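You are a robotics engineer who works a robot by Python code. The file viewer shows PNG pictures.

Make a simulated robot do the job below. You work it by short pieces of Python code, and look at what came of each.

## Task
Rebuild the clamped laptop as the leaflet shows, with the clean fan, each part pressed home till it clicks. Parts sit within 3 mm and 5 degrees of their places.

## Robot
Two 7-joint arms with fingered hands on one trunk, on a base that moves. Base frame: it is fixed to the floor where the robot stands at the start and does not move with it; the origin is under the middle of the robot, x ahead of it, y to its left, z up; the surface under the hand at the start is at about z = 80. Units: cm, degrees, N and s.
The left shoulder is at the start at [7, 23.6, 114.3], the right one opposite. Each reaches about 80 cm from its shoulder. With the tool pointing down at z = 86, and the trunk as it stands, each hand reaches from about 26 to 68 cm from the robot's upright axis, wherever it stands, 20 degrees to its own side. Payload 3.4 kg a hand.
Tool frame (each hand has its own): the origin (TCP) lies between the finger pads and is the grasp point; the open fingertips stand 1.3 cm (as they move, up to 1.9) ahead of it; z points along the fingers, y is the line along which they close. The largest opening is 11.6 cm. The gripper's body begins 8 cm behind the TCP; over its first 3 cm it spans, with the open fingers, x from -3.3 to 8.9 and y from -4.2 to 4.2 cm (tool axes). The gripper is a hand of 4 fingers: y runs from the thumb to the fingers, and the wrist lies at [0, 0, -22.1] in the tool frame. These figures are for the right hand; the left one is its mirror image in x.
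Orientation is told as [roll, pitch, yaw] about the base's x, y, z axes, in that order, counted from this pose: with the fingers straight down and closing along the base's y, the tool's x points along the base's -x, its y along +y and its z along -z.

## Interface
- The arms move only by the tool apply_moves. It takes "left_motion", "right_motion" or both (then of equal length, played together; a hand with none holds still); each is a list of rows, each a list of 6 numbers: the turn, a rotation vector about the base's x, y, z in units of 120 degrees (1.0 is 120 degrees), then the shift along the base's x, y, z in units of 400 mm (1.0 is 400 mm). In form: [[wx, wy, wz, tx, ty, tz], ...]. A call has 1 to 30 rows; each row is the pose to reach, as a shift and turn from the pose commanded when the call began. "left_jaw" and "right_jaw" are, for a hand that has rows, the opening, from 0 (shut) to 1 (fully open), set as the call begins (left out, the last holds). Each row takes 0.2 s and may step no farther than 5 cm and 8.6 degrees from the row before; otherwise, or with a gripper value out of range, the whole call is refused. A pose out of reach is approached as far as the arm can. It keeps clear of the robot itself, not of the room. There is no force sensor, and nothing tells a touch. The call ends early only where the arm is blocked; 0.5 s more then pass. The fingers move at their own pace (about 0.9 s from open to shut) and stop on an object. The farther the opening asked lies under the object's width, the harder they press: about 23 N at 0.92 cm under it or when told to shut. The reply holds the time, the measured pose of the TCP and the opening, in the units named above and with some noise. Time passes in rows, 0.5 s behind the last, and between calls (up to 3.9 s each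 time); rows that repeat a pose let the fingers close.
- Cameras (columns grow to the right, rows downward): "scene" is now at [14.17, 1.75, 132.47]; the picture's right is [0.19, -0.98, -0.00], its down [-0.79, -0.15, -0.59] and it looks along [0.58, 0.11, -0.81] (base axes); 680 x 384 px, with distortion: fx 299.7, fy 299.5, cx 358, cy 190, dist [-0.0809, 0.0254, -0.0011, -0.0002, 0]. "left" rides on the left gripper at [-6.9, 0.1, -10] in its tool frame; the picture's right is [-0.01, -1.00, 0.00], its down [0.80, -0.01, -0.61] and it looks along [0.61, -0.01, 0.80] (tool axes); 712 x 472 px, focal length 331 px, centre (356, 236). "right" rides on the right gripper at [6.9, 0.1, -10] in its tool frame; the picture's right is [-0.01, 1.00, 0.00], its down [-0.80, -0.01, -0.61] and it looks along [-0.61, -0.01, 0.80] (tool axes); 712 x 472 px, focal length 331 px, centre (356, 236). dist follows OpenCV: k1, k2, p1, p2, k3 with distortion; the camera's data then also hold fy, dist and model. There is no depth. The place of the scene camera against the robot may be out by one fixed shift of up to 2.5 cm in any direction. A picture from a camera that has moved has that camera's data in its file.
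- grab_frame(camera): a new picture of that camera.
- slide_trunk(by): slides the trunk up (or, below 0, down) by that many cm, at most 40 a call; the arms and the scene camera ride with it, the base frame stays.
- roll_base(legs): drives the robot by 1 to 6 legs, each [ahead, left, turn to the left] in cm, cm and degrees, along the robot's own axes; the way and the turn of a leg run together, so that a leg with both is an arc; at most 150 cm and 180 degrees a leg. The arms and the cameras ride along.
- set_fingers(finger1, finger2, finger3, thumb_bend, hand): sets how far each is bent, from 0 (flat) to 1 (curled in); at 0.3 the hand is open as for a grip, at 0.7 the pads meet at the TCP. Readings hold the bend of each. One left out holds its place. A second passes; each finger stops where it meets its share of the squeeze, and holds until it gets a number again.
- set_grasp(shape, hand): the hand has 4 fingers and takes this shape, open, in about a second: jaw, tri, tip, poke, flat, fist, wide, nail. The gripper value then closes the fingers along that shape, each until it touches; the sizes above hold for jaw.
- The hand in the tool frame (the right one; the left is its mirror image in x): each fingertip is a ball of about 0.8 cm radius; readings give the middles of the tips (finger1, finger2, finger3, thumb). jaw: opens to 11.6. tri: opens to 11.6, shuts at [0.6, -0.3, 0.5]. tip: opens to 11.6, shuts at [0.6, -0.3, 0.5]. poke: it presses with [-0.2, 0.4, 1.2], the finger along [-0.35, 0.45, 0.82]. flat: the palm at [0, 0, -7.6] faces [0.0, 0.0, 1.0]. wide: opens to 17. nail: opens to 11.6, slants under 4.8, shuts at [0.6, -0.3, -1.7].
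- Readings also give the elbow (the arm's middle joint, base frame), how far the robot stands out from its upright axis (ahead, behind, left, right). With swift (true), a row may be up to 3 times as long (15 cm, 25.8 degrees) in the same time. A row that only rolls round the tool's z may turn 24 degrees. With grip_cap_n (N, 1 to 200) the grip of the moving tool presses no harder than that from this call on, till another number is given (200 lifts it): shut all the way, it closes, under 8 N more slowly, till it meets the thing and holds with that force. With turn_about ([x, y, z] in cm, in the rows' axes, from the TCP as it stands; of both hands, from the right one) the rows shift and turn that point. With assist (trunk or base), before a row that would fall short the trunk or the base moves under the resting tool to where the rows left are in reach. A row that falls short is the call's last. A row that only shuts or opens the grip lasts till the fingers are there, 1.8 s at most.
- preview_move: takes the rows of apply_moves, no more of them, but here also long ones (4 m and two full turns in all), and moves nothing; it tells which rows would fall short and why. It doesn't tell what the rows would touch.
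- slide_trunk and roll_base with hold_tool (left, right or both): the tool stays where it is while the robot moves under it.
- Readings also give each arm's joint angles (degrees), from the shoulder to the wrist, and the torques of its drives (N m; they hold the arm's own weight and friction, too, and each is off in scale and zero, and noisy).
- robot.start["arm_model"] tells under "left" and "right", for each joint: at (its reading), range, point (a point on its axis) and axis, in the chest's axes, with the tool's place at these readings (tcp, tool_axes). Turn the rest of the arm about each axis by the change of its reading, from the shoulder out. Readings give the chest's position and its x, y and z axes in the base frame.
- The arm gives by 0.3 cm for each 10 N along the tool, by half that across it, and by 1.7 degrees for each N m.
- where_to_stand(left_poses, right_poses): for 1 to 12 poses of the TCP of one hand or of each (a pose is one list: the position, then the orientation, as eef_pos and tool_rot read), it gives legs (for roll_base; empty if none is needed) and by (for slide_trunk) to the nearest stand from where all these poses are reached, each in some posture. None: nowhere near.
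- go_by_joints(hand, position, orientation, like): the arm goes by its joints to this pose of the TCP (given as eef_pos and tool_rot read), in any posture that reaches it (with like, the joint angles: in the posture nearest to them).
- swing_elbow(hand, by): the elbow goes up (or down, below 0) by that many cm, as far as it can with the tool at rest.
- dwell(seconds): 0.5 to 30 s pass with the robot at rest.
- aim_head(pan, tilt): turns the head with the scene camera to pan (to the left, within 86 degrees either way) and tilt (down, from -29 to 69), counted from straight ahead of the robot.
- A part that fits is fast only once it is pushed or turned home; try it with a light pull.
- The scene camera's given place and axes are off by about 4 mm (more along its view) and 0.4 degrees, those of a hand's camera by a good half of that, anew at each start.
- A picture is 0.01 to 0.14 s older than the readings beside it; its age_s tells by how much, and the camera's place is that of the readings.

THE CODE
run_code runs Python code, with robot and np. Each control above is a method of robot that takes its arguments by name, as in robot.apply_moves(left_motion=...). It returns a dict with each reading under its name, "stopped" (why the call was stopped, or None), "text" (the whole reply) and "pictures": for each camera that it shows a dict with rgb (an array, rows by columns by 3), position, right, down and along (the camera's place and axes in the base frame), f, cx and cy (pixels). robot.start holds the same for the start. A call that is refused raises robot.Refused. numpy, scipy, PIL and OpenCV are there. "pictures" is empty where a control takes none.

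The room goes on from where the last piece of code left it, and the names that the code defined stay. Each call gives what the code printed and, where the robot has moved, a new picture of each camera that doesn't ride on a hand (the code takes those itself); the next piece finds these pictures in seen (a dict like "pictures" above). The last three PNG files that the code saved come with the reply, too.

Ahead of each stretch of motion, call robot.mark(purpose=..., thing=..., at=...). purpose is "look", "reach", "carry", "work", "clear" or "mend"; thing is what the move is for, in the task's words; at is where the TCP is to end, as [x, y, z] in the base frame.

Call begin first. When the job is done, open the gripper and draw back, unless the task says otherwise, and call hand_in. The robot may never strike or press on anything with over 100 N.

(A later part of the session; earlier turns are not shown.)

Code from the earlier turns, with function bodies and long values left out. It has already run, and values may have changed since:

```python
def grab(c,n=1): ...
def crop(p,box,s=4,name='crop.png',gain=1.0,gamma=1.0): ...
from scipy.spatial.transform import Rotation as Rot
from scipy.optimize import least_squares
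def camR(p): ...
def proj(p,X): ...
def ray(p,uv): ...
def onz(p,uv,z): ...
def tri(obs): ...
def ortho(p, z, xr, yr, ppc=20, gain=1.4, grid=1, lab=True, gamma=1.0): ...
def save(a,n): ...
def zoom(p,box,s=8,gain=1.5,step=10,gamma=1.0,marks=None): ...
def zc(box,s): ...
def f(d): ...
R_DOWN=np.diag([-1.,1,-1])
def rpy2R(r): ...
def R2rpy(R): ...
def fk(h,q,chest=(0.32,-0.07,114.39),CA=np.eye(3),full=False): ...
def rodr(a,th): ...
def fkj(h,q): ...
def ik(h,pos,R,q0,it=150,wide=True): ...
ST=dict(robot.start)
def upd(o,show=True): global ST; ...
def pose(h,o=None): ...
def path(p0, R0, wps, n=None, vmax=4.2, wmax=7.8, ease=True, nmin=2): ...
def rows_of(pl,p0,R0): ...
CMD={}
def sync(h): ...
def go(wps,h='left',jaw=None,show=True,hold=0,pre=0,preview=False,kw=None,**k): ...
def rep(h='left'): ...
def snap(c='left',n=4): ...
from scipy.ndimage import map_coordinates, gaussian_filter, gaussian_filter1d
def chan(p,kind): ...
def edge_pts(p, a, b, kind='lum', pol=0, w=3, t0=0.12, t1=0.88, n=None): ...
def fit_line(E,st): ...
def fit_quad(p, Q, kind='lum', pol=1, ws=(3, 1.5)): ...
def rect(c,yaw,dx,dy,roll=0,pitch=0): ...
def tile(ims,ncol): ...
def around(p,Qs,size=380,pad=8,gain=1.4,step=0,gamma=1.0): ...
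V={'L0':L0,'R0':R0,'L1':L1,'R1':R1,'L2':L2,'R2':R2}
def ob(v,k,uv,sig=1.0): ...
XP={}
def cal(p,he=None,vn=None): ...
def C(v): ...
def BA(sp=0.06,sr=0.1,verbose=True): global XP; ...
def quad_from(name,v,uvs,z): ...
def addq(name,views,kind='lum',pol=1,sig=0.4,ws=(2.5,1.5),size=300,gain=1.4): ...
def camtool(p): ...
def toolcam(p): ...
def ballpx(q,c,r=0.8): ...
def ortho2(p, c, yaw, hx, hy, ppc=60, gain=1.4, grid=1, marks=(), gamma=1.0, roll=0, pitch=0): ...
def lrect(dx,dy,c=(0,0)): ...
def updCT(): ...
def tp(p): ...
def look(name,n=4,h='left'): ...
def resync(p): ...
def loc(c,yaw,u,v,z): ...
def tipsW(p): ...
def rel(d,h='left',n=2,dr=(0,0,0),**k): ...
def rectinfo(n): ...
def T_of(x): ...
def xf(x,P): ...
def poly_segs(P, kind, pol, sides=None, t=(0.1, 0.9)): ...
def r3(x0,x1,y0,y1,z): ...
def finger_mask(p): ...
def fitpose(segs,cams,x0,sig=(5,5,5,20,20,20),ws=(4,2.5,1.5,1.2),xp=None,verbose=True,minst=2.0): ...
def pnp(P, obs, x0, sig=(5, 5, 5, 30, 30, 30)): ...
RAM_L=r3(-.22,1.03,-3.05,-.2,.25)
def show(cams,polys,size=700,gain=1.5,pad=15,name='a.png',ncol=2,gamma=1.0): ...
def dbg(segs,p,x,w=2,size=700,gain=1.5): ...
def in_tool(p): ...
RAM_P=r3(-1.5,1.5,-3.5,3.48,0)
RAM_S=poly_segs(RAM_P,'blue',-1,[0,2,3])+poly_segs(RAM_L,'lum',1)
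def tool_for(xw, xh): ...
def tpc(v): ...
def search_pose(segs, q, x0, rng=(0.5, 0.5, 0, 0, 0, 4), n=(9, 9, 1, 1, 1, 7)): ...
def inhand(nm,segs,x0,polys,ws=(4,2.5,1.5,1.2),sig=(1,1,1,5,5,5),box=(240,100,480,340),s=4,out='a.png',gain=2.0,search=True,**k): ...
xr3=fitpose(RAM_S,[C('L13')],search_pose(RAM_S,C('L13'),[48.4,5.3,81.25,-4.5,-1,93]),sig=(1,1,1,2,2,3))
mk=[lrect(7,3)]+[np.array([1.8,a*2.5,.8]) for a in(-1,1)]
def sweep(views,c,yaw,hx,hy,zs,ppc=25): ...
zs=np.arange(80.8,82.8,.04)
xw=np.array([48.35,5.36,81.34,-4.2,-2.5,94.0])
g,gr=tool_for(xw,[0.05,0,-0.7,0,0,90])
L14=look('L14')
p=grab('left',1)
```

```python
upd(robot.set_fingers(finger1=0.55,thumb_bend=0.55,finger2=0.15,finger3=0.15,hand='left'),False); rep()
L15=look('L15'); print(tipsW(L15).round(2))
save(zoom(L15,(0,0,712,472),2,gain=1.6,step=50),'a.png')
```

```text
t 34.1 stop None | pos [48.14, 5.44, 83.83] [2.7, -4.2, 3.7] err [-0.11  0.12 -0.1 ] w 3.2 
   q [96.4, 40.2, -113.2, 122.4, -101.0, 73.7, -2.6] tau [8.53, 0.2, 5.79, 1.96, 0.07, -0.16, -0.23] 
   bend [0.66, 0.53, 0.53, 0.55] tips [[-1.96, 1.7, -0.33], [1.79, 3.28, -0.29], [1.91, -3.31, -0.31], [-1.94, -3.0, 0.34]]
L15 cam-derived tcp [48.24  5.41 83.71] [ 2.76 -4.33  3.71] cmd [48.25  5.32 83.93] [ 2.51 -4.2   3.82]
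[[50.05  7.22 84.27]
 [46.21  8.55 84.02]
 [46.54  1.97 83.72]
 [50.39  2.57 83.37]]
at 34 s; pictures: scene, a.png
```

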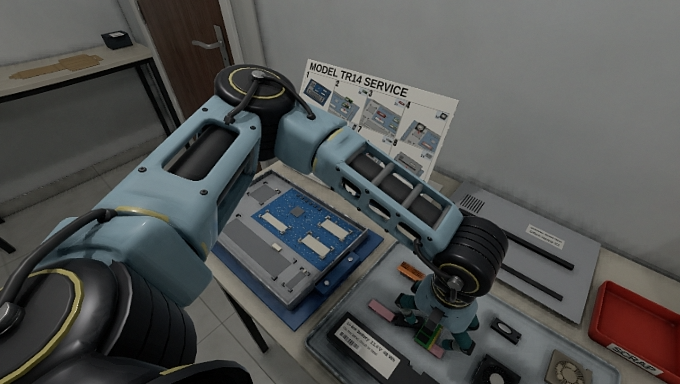

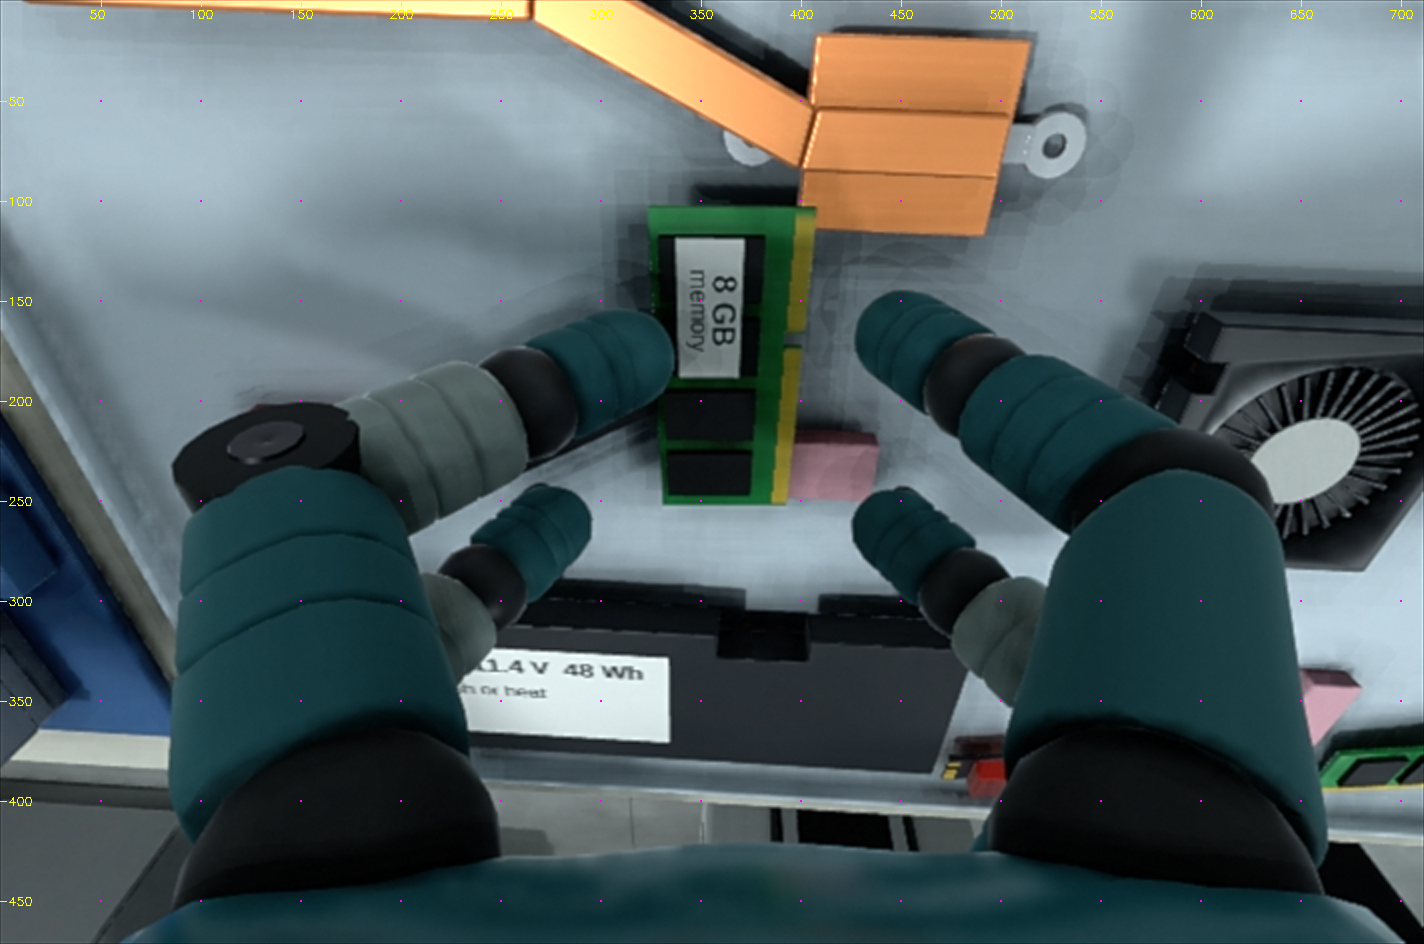

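```python
rel([0,0,0],n=2,kw=dict(grip_cap_n=200)); print(ST['left_shape'])
```

```text
t 35.1 stop None | pos [48.14, 5.44, 83.83] [2.7, -4.2, 3.7] err [-0.11  0.12 -0.1 ] w 4.17 
   q [96.4, 40.2, -113.2, 122.4, -101.0, 73.7, -2.6] tau [8.62, 0.59, 5.92, 1.98, 0.11, -0.12, -0.21] 
   bend [0.57, 0.44, 0.44, 0.55] tips [[-1.88, 2.64, 0.3], [1.94, 4.56, 0.18], [1.86, -4.47, 0.19], [-1.94, -3.0, 0.34]]
fingers
at 35 s; pictures: scene
```

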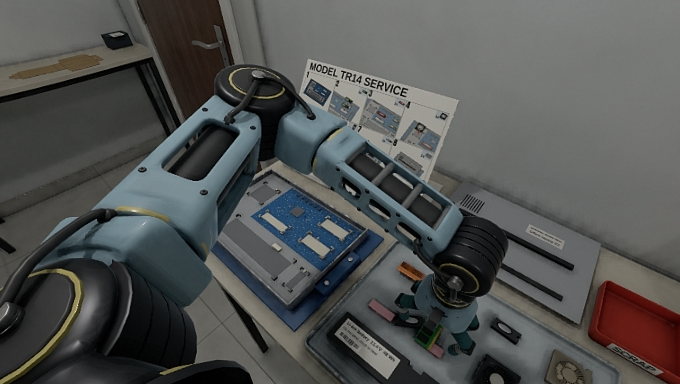

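```python
upd(robot.set_fingers(finger1=0.55,thumb_bend=0.55,finger2=0.15,finger3=0.15,hand='left'),False); rep()
L16=look('L16'); print(tipsW(L16).round(2))
save(zoom(L16,(0,0,712,472),2,gain=1.6,step=50),'a.png')
```

```text
t 36.6 stop None | pos [48.14, 5.44, 83.83] [2.7, -4.2, 3.7] err [-0.11  0.12 -0.1 ] w 4.47 
   q [96.4, 40.2, -113.2, 122.4, -101.0, 73.7, -2.6] tau [8.78, 0.57, 6.08, 1.44, 0.08, -0.12, -0.27] 
   bend [0.55, 0.3, 0.31, 0.55] tips [[-1.87, 2.93, 0.56], [1.92, 6.61, 0.12], [1.88, -6.41, 0.3], [-1.94, -3.0, 0.34]]
L16 cam-derived tcp [48.23  5.41 83.72] [ 2.76 -4.32  3.71] cmd [48.25  5.32 83.93] [ 2.51 -4.2   3.82]
[[49.93  8.48 83.44]
 [45.88 11.88 83.77]
 [46.82 -1.08 82.97]
 [50.39  2.57 83.38]]
at 37 s; pictures: scene, a.png
```

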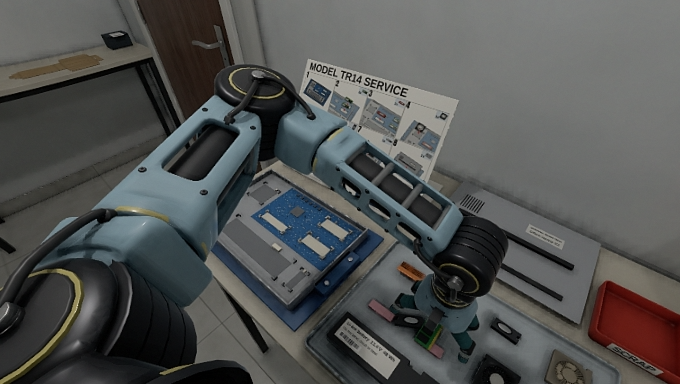

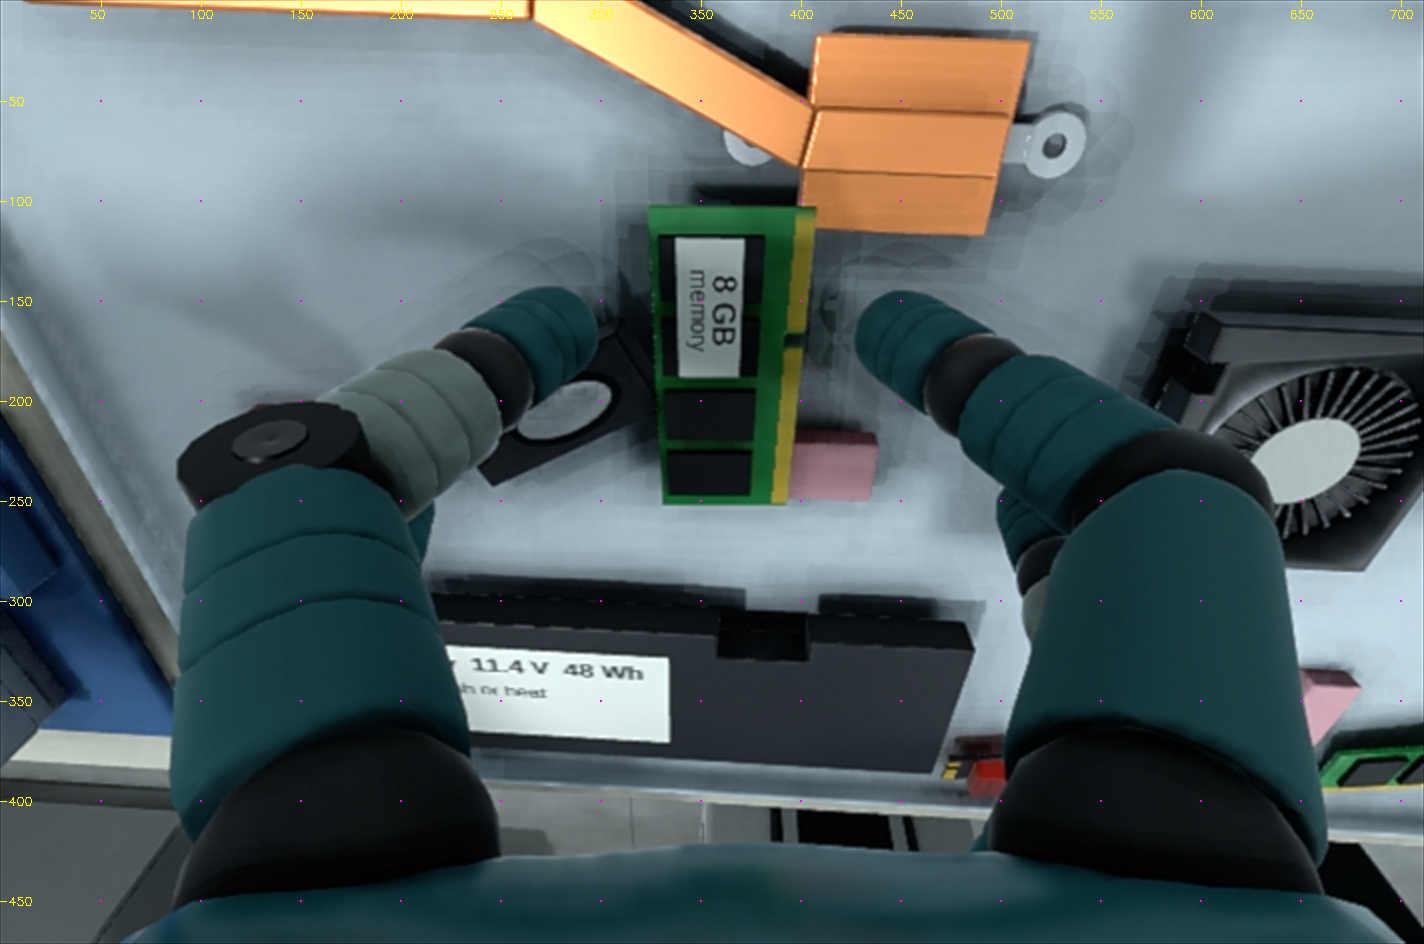

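```python
xr4=fitpose(RAM_S,[C('L16')],xw,sig=(1,1,1,2,2,3))
g,gr=tool_for(np.r_[xr4[:3],xw[3:5],xr4[5]],[0.0,0,-0.62,0,0,90]); t,R=tpc('L16'); print(g,gr,t)
rel(g-t,n=2)
upd(robot.set_fingers(finger1=0.7,thumb_bend=0.7,finger2=0.3,finger3=0.3,hand='left'),False); rep()
L17=look('L17')
y=inhand('L17',RAM_S,[0,0,-.62,0,0,90],[RAM_P,RAM_L],box=(200,90,520,340))
```

```text
pose [48.41   5.45  81.141 -4.209 -4.297 93.86 ] sd [0.013 0.004 0.03  0.228 0.532 0.129] n 249 rms 0.37
[48.36663145  5.41962049 81.75842522] [ 2.50672331 -4.19599537  3.67676131] [48.2298387   5.4139694  83.71626477]
t 37.6 stop None | pos [48.25, 5.34, 81.85] [2.7, -4.2, 3.7] err [-0.14  0.01 -0.13] w 4.47 
   q [94.0, 39.1, -114.5, 120.5, -103.6, 71.9, -2.4] tau [8.16, 1.14, 5.93, 2.61, 0.0, -0.14, -0.21] 
   bend [0.55, 0.15, 0.23, 0.55] tips [[-1.87, 2.93, 0.56], [1.88, 7.98, -0.25], [1.87, -7.24, 0.03], [-1.94, -3.0, 0.34]]
t 38.8 stop None | pos [48.32, 5.38, 81.92] [2.6, -4.3, 3.8] err [-0.07  0.05 -0.06] w 0.37 
   q [94.1, 39.2, -114.4, 120.5, -103.3, 71.9, -2.5] tau [7.5, 1.14, 4.59, 1.81, 0.13, -0.01, -0.27] 
   bend [0.69, 0.31, 0.32, 0.69] tips [[-1.9, 0.94, 0.44], [1.92, 6.46, 0.55], [1.94, -6.31, 0.62], [-1.89, -0.85, 0.53]]
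L17 cam-derived tcp [48.29  5.37 82.03] [ 2.52 -4.18  3.62] cmd [48.39  5.33 81.98] [ 2.51 -4.2   3.82]
pose [ 0.401 -0.572 -0.68   0.998  0.845 87.446] sd [0.019 0.007 0.03  0.252 0.469 0.154] n 87 rms 0.54
L17 tips in part frame [[1.57, -1.43, 0.29], [6.92, 2.64, 0.19], [-5.84, 2.08, -0.06], [-0.21, -1.5, 0.17]]
at 39 s; pictures: scene, a.png
```

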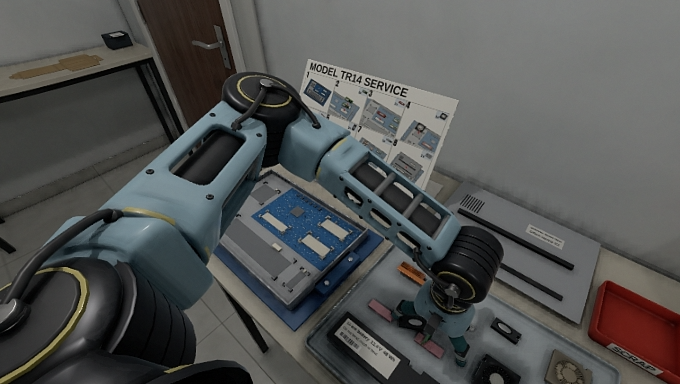

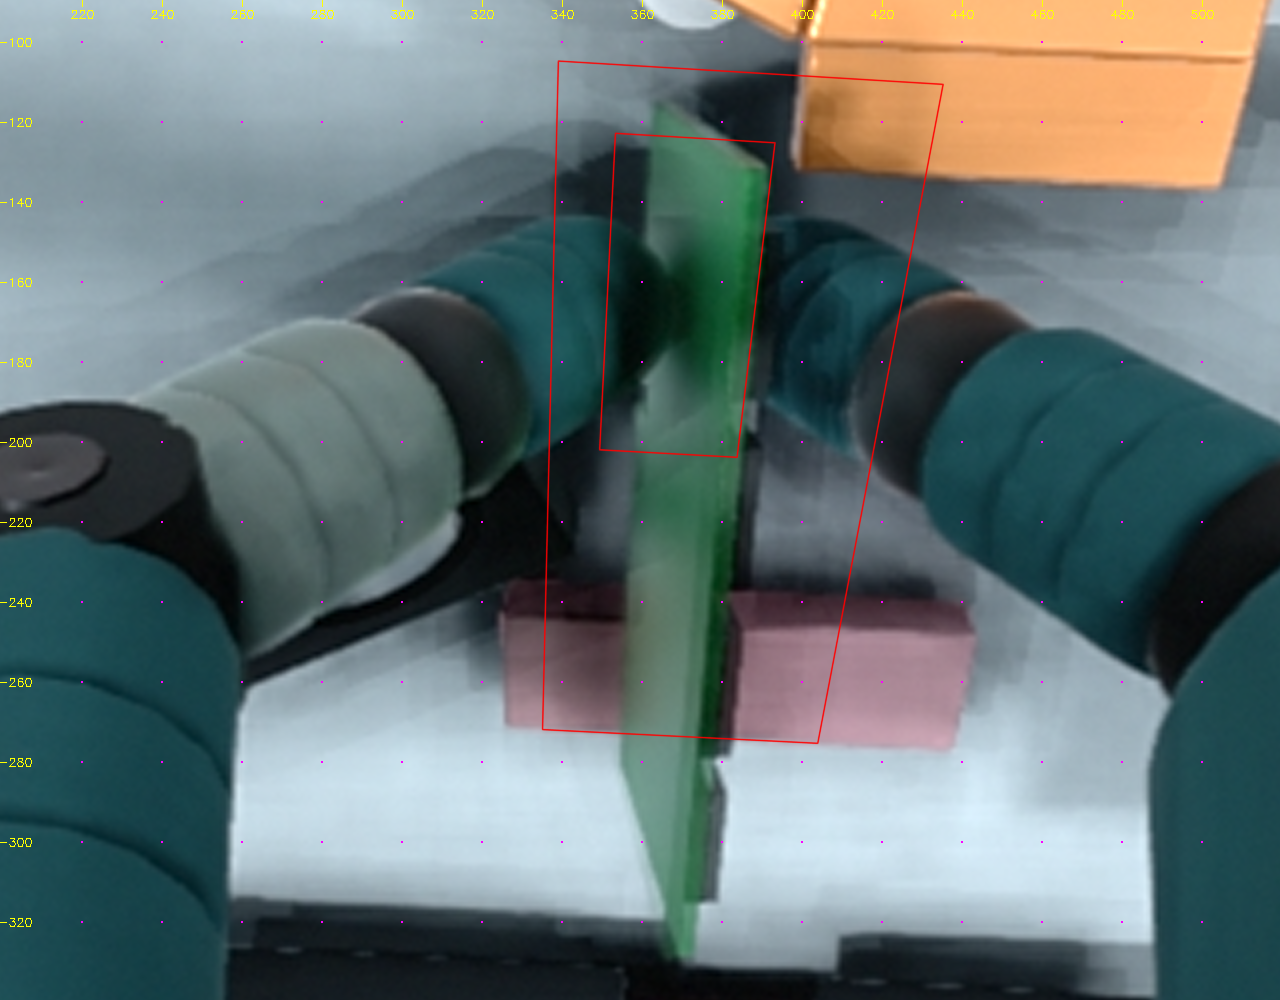

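```python
robot.mark(purpose='mend',thing='memory module',at=[48.3,5.3,84.0])
rel([0,0,2.0],n=3)
upd(robot.set_fingers(finger2=0.7,finger3=0.7,hand='left'),False); rep()
L18=look('L18'); S18=snap('scene',6); V['S18']=S18
save(zoom(L18,(200,80,520,360),4,gain=1.8,step=20),'a.png')
save(zoom(S18,(380,280,490,384),10,gain=1.8,step=10),'b.png')
```

```text
t 40.3 stop None | pos [48.27, 5.27, 83.79] [2.6, -4.3, 3.8] err [-0.12 -0.06 -0.19] w 0.25 
   q [95.9, 40.0, -112.7, 121.9, -100.9, 73.8, -3.0] tau [9.03, 0.27, 5.87, 1.79, 0.15, 0.0, -0.25] 
   bend [0.7, 0.3, 0.3, 0.69] tips [[-1.93, 0.72, 0.4], [1.85, 6.56, 0.54], [1.85, -6.55, 0.46], [-1.91, -1.08, 0.47]]
t 41.6 stop None | pos [48.25, 5.26, 83.79] [2.6, -4.3, 3.8] err [-0.14 -0.07 -0.19] w 0.25 
   q [95.9, 40.0, -112.7, 121.9, -100.9, 73.8, -2.9] tau [8.51, 0.41, 5.72, 1.79, 0.04, -0.17, -0.3] 
   bend [0.7, 0.55, 0.54, 0.69] tips [[-1.97, 0.71, 0.47], [1.9, 2.94, 0.86], [1.88, -2.9, 1.04], [-1.95, -0.83, 0.48]]
L18 cam-derived tcp [48.29  5.34 83.83] [ 2.61 -4.19  3.69] cmd [48.39  5.33 83.98] [ 2.51 -4.2   3.82]
at 42 s; pictures: scene, a.png, b.png
```

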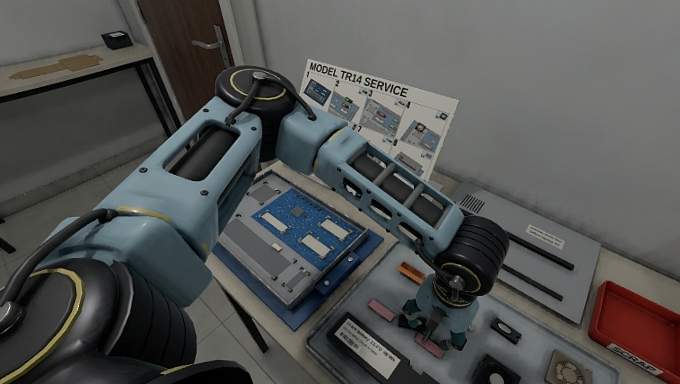

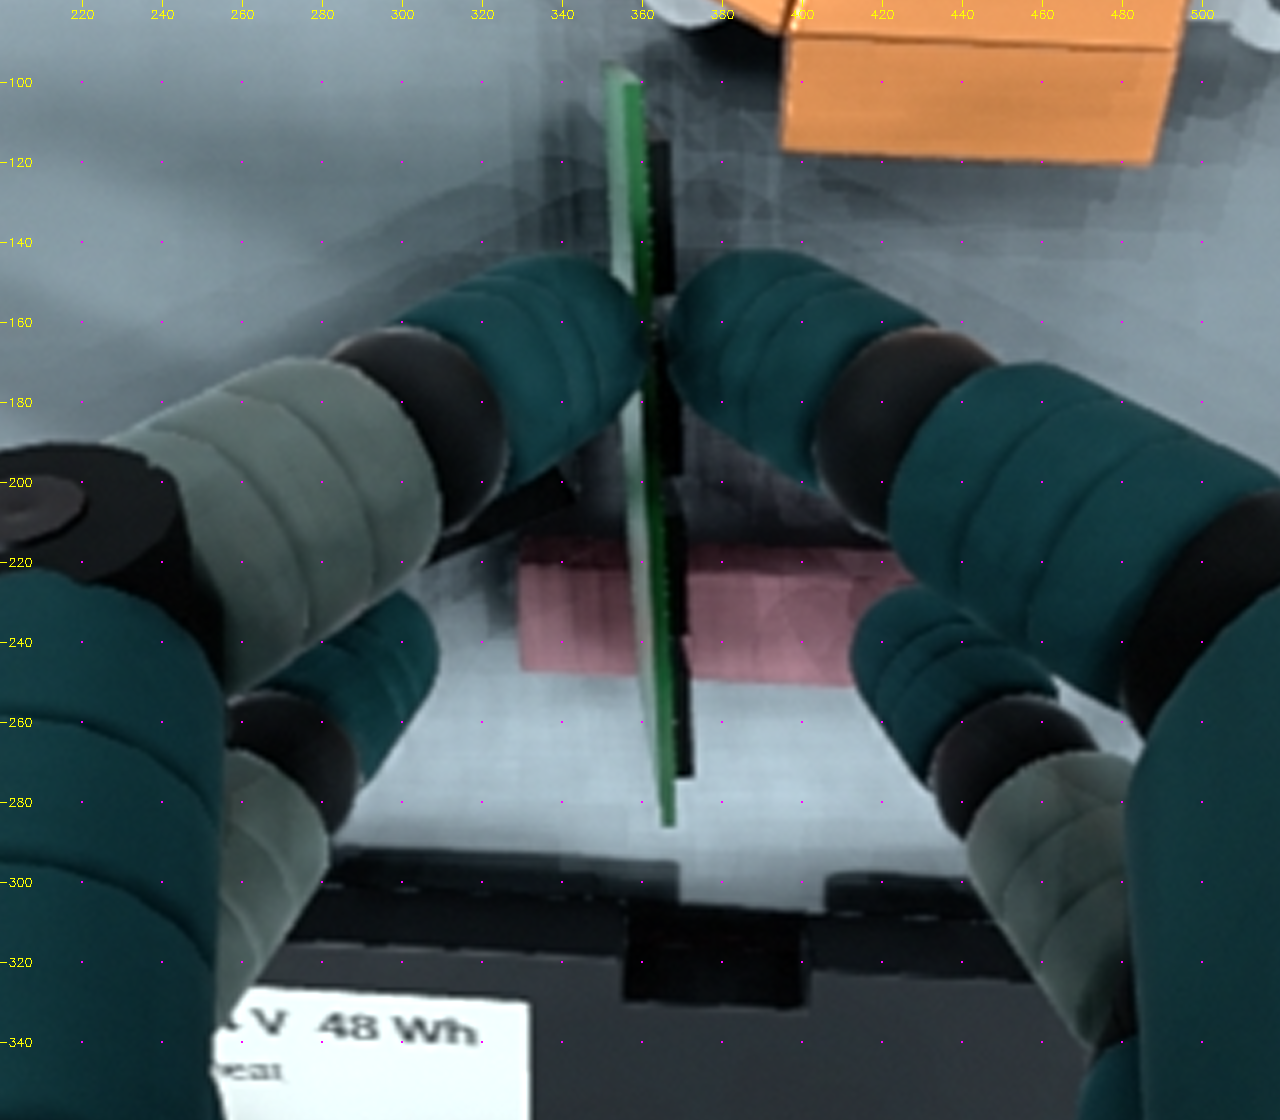

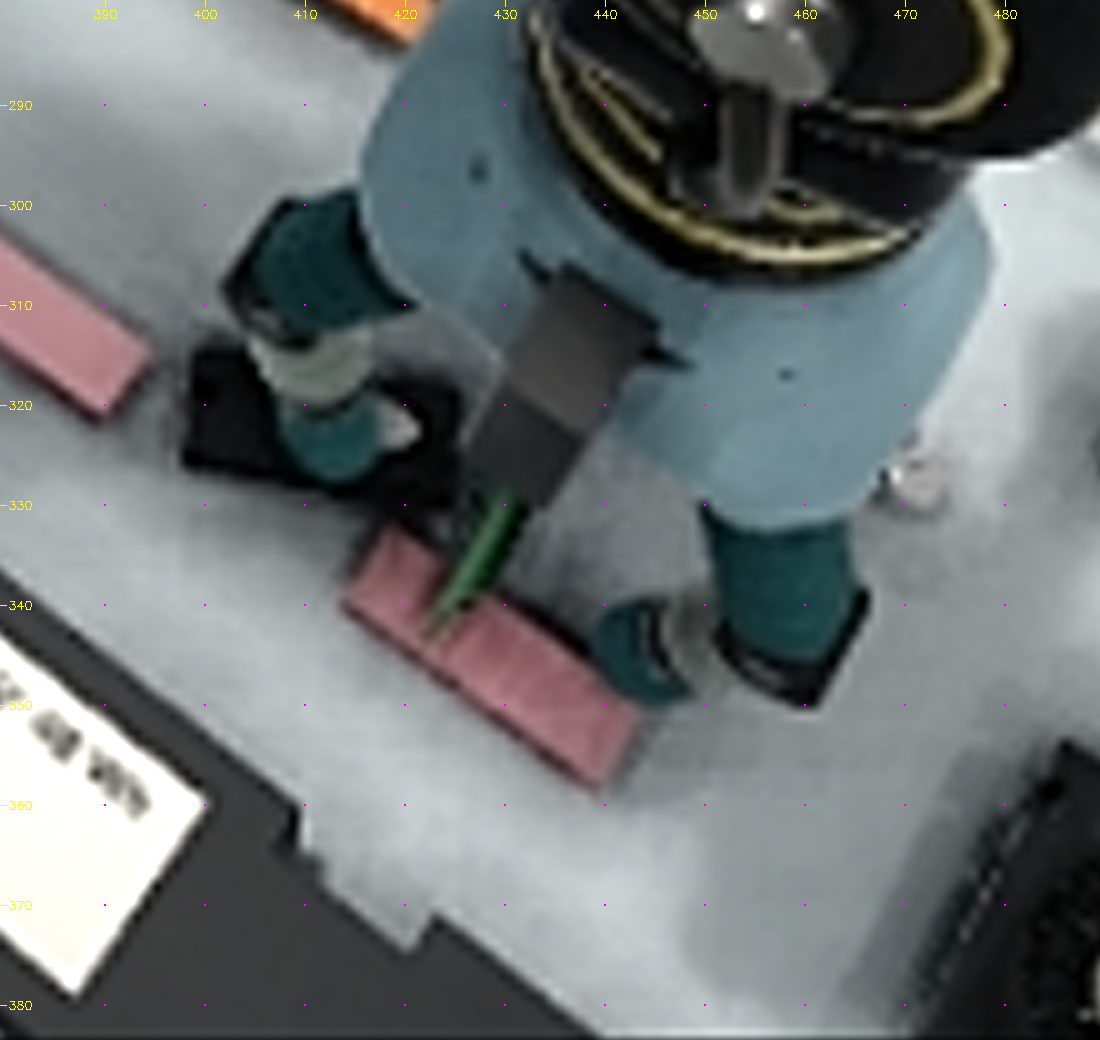

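```python
za=zc((200,80),4); zb=zc((200,90),4)
Pm=np.array([[1.5,-3.5,0],[1.5,-3.5,-.12],[1.5,3.48,0],[1.5,3.48,-.12],[-1.5,-3.5,-.12],[1.33,-3.0,.24],[1.33,3.0,.24],[1.33,-1.72,.24],[1.33,-.15,.24],[1.33,1.42,.24],[-1.5,3.48,-.12]])
def eul(R): return Rot.from_matrix(R).as_euler('xyz',degrees=True)
R0s=np.array([[0,0,1.],[-1,0,0],[0,-1,0]]).T   # columns: RAM x,y,z in the level tool frame
def pnpR(P,q,idx,uvs,t0,R0,sig=(3,3,3,30,30,30)):
    f=lambda y:np.r_[(proj(q,P[idx]@(Rot.from_rotvec(np.radians(y[3:])).as_matrix()@R0).T+y[:3])-uvs).ravel(),(y-np.r_[t0,0,0,0])/np.array(sig)]
    res=least_squares(f,np.r_[t0,0,0,0.]); y=res.x; sd=np.sqrt(np.diag(np.linalg.inv(res.jac.T@res.jac)))*.5
    print('t',y[:3].round(2),'rot',y[3:].round(1),'sd',sd.round(2),'res',res.fun[:-6].round(1)); return Rot.from_rotvec(np.radians(y[3:])).as_matrix()@R0,y[:3]
Rr,tr=pnpR(Pm,in_tool(L18),[0,1,2,3,4,5,6,7,8,9],np.array([za(641,82),za(624,82),za(676,827),za(661,827),za(602,62),za(670,141),za(694,777),za(677,295),za(683,475),za(689,636)]),[0,0,-.5],R0s)
print((RAM_P@Rr.T+tr).round(2))
Rq,tq=pnpR(Pm,in_tool(L17),[0,1,2,3,4,10],np.array([zb(766,166),zb(748,166),zb(692,958),zb(673,958),zb(652,97),zb(621,768)]),[0,0,0],R0s)
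print((RAM_P@Rq.T+tq).round(2))
```

```text
t [ 0.36  0.03 -1.7 ] rot [ 4.5 11.9  3.2] sd [0.02 0.01 0.03 0.42 0.33 0.14] res [-0.3 -0.9  0.1 -0.7 -0.4 -0.1  0.4  0.2  0.   0.3  0.2  0.3  0.1 -0.5 -0.1  1.6  0.1  0.4  0.  -0.6]
[[-2.73 -0.3   0.47]
 [ 4.09  0.14 -0.95]
 [ 3.47  0.36 -3.88]
 [-3.35 -0.08 -2.45]]
t [ 0.18 -0.26  0.31] rot [10.4  9.1 -3. ] sd [0.02 0.01 0.03 0.31 0.28 0.13] res [-0.3 -0.  -0.2 -0.1 -0.4  0.   1.1  0.4  0.6  0.2 -0.8 -0.5]
[[-3.02 -0.4   2.33]
 [ 3.86 -0.67  1.2 ]
 [ 3.4  -0.12 -1.71]
 [-3.48  0.15 -0.58]]
at 42 s; pictures: none, as the robot has not moved
```

```python
def lev(R): return R@R_DOWN   # level tool frame in the base frame
p0,Rc=CMD['left']; Rl=lev(Rc)
dR=Rot.from_euler('y',11.9,degrees=True).as_matrix()
pn=p0+Rl@np.array([0.5,0,-0.75]); rn=Rot.from_matrix(Rl@dR).as_euler('xyz',degrees=True); print(pn,rn)
robot.mark(purpose='mend',thing='memory module',at=list(pn))
go([(pn,rn)],n=3,pre=1,ease=False)
upd(robot.set_fingers(finger1=0.8,thumb_bend=0.8,finger2=0.8,finger3=0.8,hand='left'),False); rep()
L19=look('L19')
save(zoom(L19,(200,80,520,360),4,gain=1.8,step=20),'a.png')
```

```text
[48.93809257  5.39794839 83.26526801] [2.52271785 7.69262693 4.3379021 ]
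t 42.8 stop None | pos [48.9, 5.4, 83.14] [2.6, 7.8, 4.3] err [-0.04  0.   -0.13] w 0.24 
   q [94.3, 37.2, -111.4, 109.8, -86.1, 75.7, -15.6] tau [8.49, 0.14, 5.79, 1.35, 0.13, -0.09, -0.26] 
   bend [0.7, 0.55, 0.55, 0.69] tips [[-1.97, 0.71, 0.47], [1.9, 2.78, 0.88], [1.89, -2.78, 0.91], [-1.95, -0.83, 0.48]]
t 43.8 stop None | pos [48.89, 5.27, 83.16] [2.6, 7.8, 4.3] err [-0.05 -0.13 -0.11] w 0.0 
   q [94.3, 37.2, -111.4, 109.8, -86.1, 75.7, -15.6] tau [9.68, 0.83, 5.9, 1.87, 0.28, 0.0, -0.22] 
   bend [0.68, 0.7, 0.7, 0.75] tips [[-1.89, 1.11, 0.51], [1.9, 0.76, 0.43], [1.91, -0.77, 0.4], [-1.91, -0.39, 0.23]]
L19 cam-derived tcp [48.84  5.41 83.08] [2.67 7.87 4.29] cmd [48.94  5.4  83.27] [2.52 7.69 4.34]
at 44 s; pictures: scene, a.png
```

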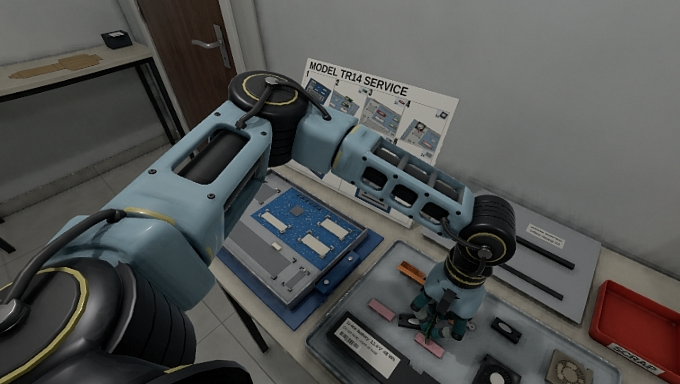

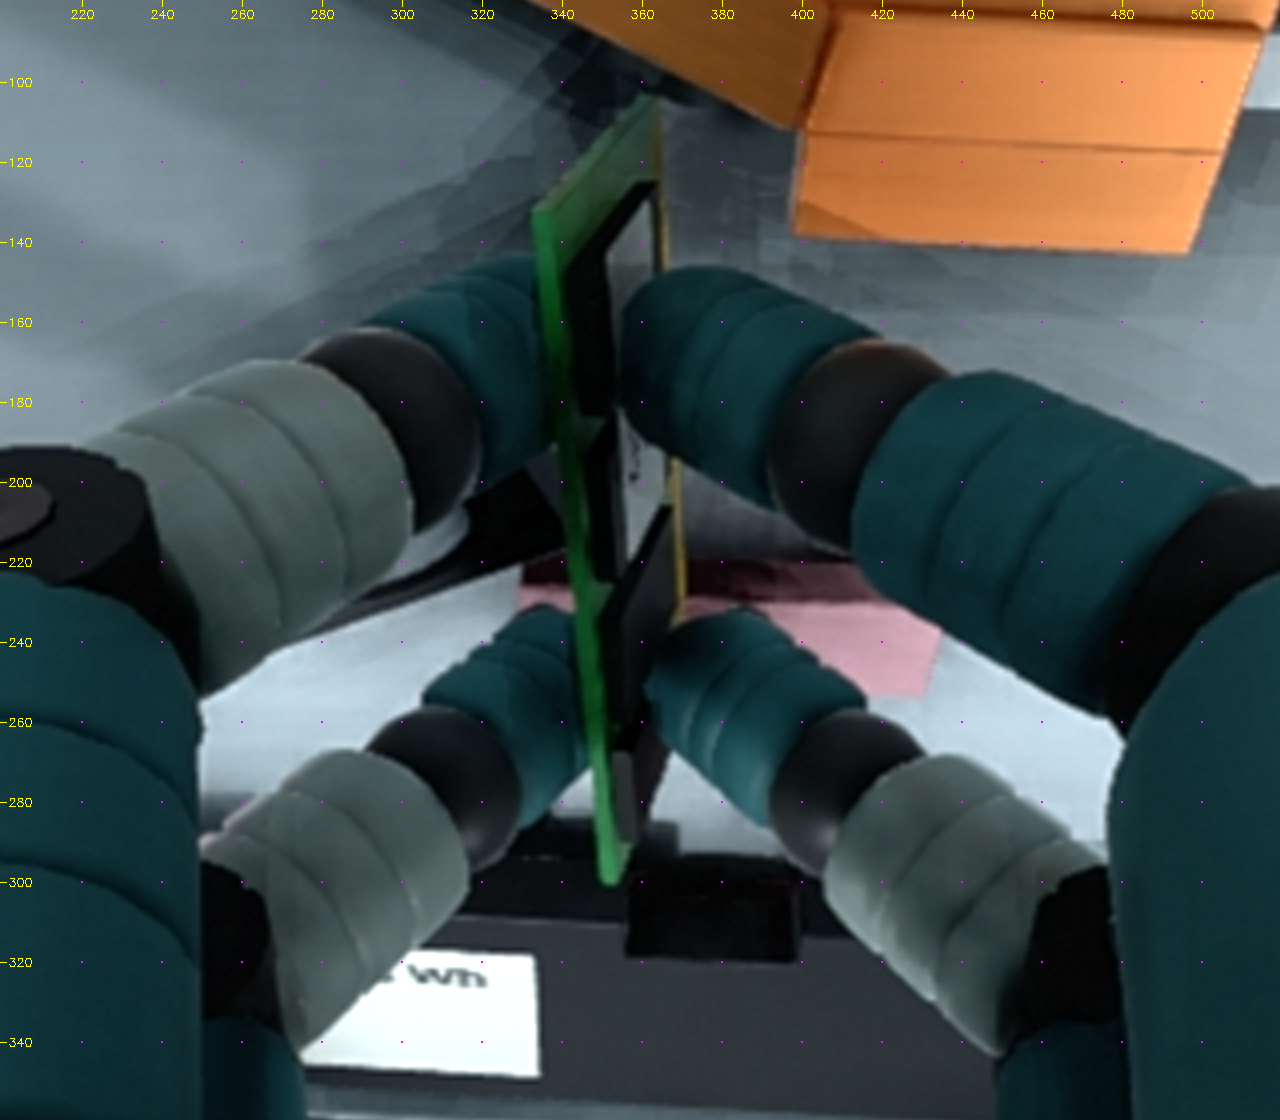

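```python
robot.mark(purpose='carry',thing='memory module',at=[48.9,5.4,85.8])
rel([0,0,2.5],n=3)
L20=look('L20')
save(zoom(L20,(200,80,520,360),4,gain=1.8,step=20),'a.png')
```

```text
t 44.9 stop None | pos [48.88, 5.33, 85.73] [2.8, 7.9, 4.2] err [-0.06 -0.07 -0.04] w 0.0 
   q [96.6, 38.3, -109.4, 111.3, -83.6, 78.4, -15.6] tau [10.09, -0.14, 6.46, 1.12, 0.27, -0.03, -0.26] 
   bend [0.68, 0.7, 0.7, 0.75] tips [[-1.89, 1.11, 0.51], [1.9, 0.76, 0.43], [1.89, -0.74, 0.39], [-1.91, -0.39, 0.23]]
L20 cam-derived tcp [48.89  5.38 85.73] [2.59 7.97 4.21] cmd [48.94  5.4  85.77] [2.52 7.69 4.34]
at 45 s; pictures: scene, a.png
```

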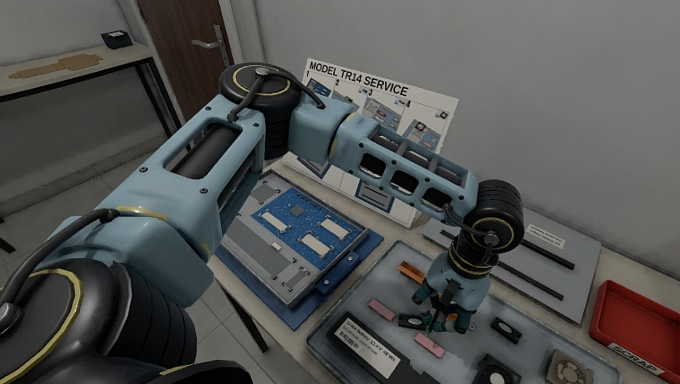

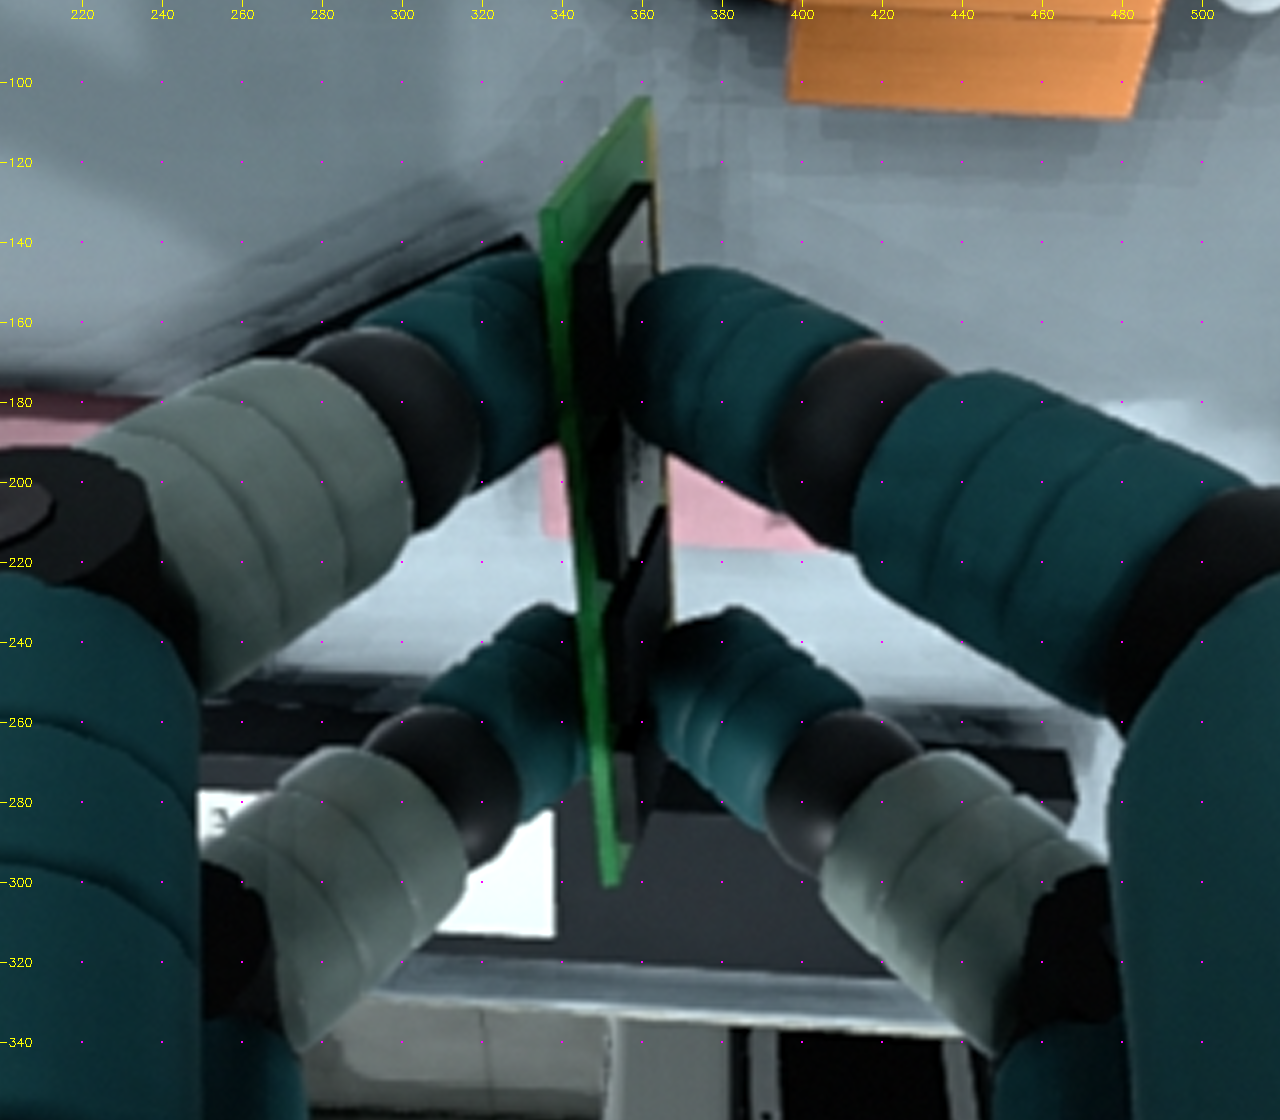

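```python
Pm=np.array([[1.5,-3.5,0],[1.5,-3.5,-.12],[1.5,3.48,0],[1.5,3.48,-.12],[-1.5,-3.5,-.12],[-1.5,-3.5,0],[1.33,-3.0,.24],[1.33,3.0,.24],[-.6,-3.0,.24],[-.6,.15,.24],[1.33,.15,.24]])
Rr,tr=pnpR(Pm,in_tool(L20),[0,1,2,3,4,5,7,8,9],np.array([za(556,212),za(538,213),za(620,886),za(602,886),za(641,96),za(652,96),za(637,844),za(652,187),za(665,510)]),[0,0,-1],R0s)
print((RAM_P@Rr.T+tr).round(2)); xh=np.r_[tr,eul(Rr)]
print(((L20['tips']@R_DOWN-tr)@Rr).round(2))
q=in_tool(L20)
save(zoom(q,(300,80,420,320),5,1.8,20,marks=[proj(q,xf(xh,P)) for P in (RAM_P,RAM_P-[0,0,.12],RAM_L)]),'a.png')
for n in ('bedA','bedB','bedS'): rectinfo(n)
```

```text
t [ 0.07  0.17 -0.84] rot [-13.9   0.5   3.8] sd [0.02 0.01 0.03 0.3  0.25 0.14] res [-0.3  0.2  0.2 -0.1 -1.4  0.3  0.3 -0.1 -1.   0.2 -0.4  0.3  0.4  0.4  1.1  0.1  1.2 -1.4]
[[-3.4   0.31  0.68]
 [ 3.57  0.76  0.56]
 [ 3.56  0.04 -2.35]
 [-3.4  -0.42 -2.23]]
[[ 0.54 -1.87 -0.71]
 [ 0.53  1.94 -0.61]
 [ 0.21  2.03  0.86]
 [ 0.45 -1.79  0.81]]
bedA c [52.596 33.686 82.133] yaw 2.72 sides [2.45 6.63 2.45 6.63] z [82.12 82.13 82.11 82.17]
bedB c [46.695 33.408 82.143] yaw 2.63 sides [2.42 6.61 2.46 6.63] z [82.16 82.12 82.09 82.21]
bedS c [44.815 45.479 82.076] yaw 2.79 sides [1.84 7.5  1.89 7.48] z [82.06 82.08 82.11 82.06]
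at 45 s; pictures: a.png
```

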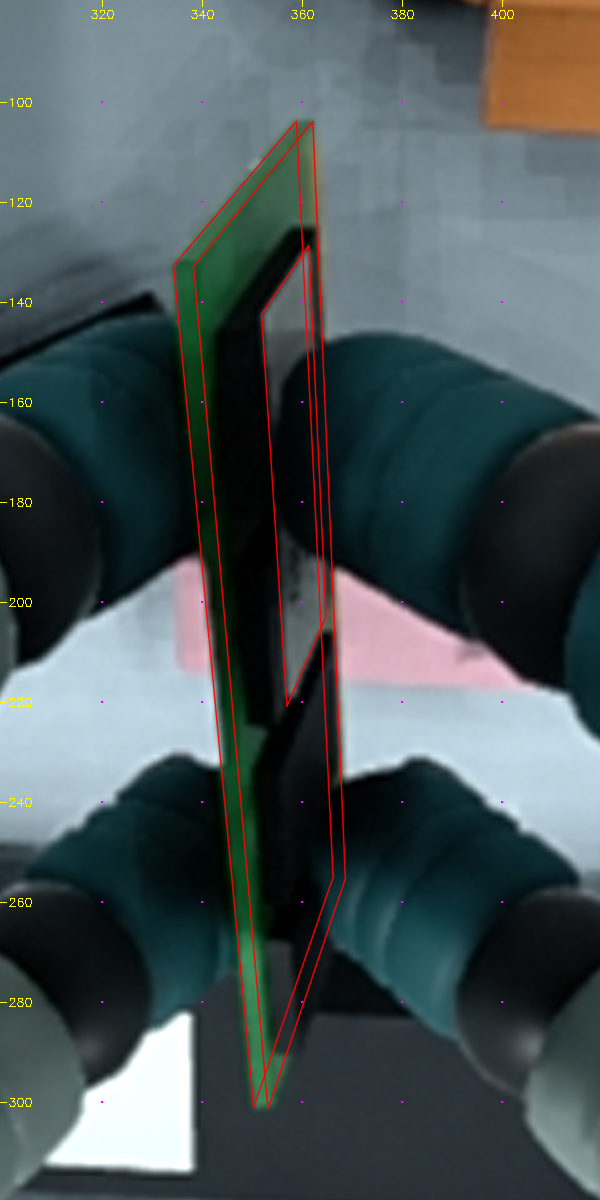

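```python
def seatc(n): return np.mean([XP[f'{n}{i}'] for i in range(4)],0)
YL=2.7
def ram_stand(cb,u,phi,dz=0):
    R=Rot.from_euler('xyz',[0,-(90-phi),180+YL],degrees=True).as_matrix()
    piv=loc(cb,YL,u,0,cb[2]+dz); return np.r_[piv-R@np.array([-1.5,-0.01,-.12]),0,-(90-phi),180+YL]
xw=ram_stand(seatc('bedA'),1.03,19,1.3)
g,gr=tool_for(xw,xh); print(g,gr)
CMD['left']=tpc('L20')
robot.mark(purpose='carry',thing='memory module',at=list(g))
go([([50,17,89.0],[0,4,42]),(g+[0,-2,2.2],[gr[0],gr[1],gr[2]-8]),(g,gr)],vmax=3.5)
L21=look('L21'); V['S21']=snap('scene',6)
q=C('L21')
def brk(c,L,W,z,yaw=None): return xf([c[0],c[1],z,0,0,YL if yaw is None else yaw],r3(-W/2,W/2,-L/2,L/2,0))
save(zoom(L21,(220,50,500,330),4.4,1.6,20,marks=[proj(q,[XP[f'bedA{i}'] for i in range(4)])]),'a.png')
```

```text
[53.34758305 33.61214408 85.73515688] [-5.01071674 -1.30193101 89.05496097]
t 48.7 stop None | pos [53.31, 33.74, 85.73] [-5.0, -1.4, 89.3] err [-0.04  0.13 -0.01] w 0.0 
   q [100.3, 82.7, -112.3, 108.4, -96.3, 74.1, 25.8] tau [5.39, -1.32, 7.0, 1.44, 0.11, -0.21, -0.18] 
   bend [0.68, 0.7, 0.71, 0.75] tips [[-1.89, 1.11, 0.51], [1.9, 0.76, 0.43], [1.89, -0.74, 0.39], [-1.91, -0.39, 0.23]]
L21 cam-derived tcp [53.29 33.65 85.71] [-5.08 -1.44 89.23] cmd [53.35 33.61 85.74] [-5.01 -1.3  89.05]
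at 49 s; pictures: scene, a.png
```

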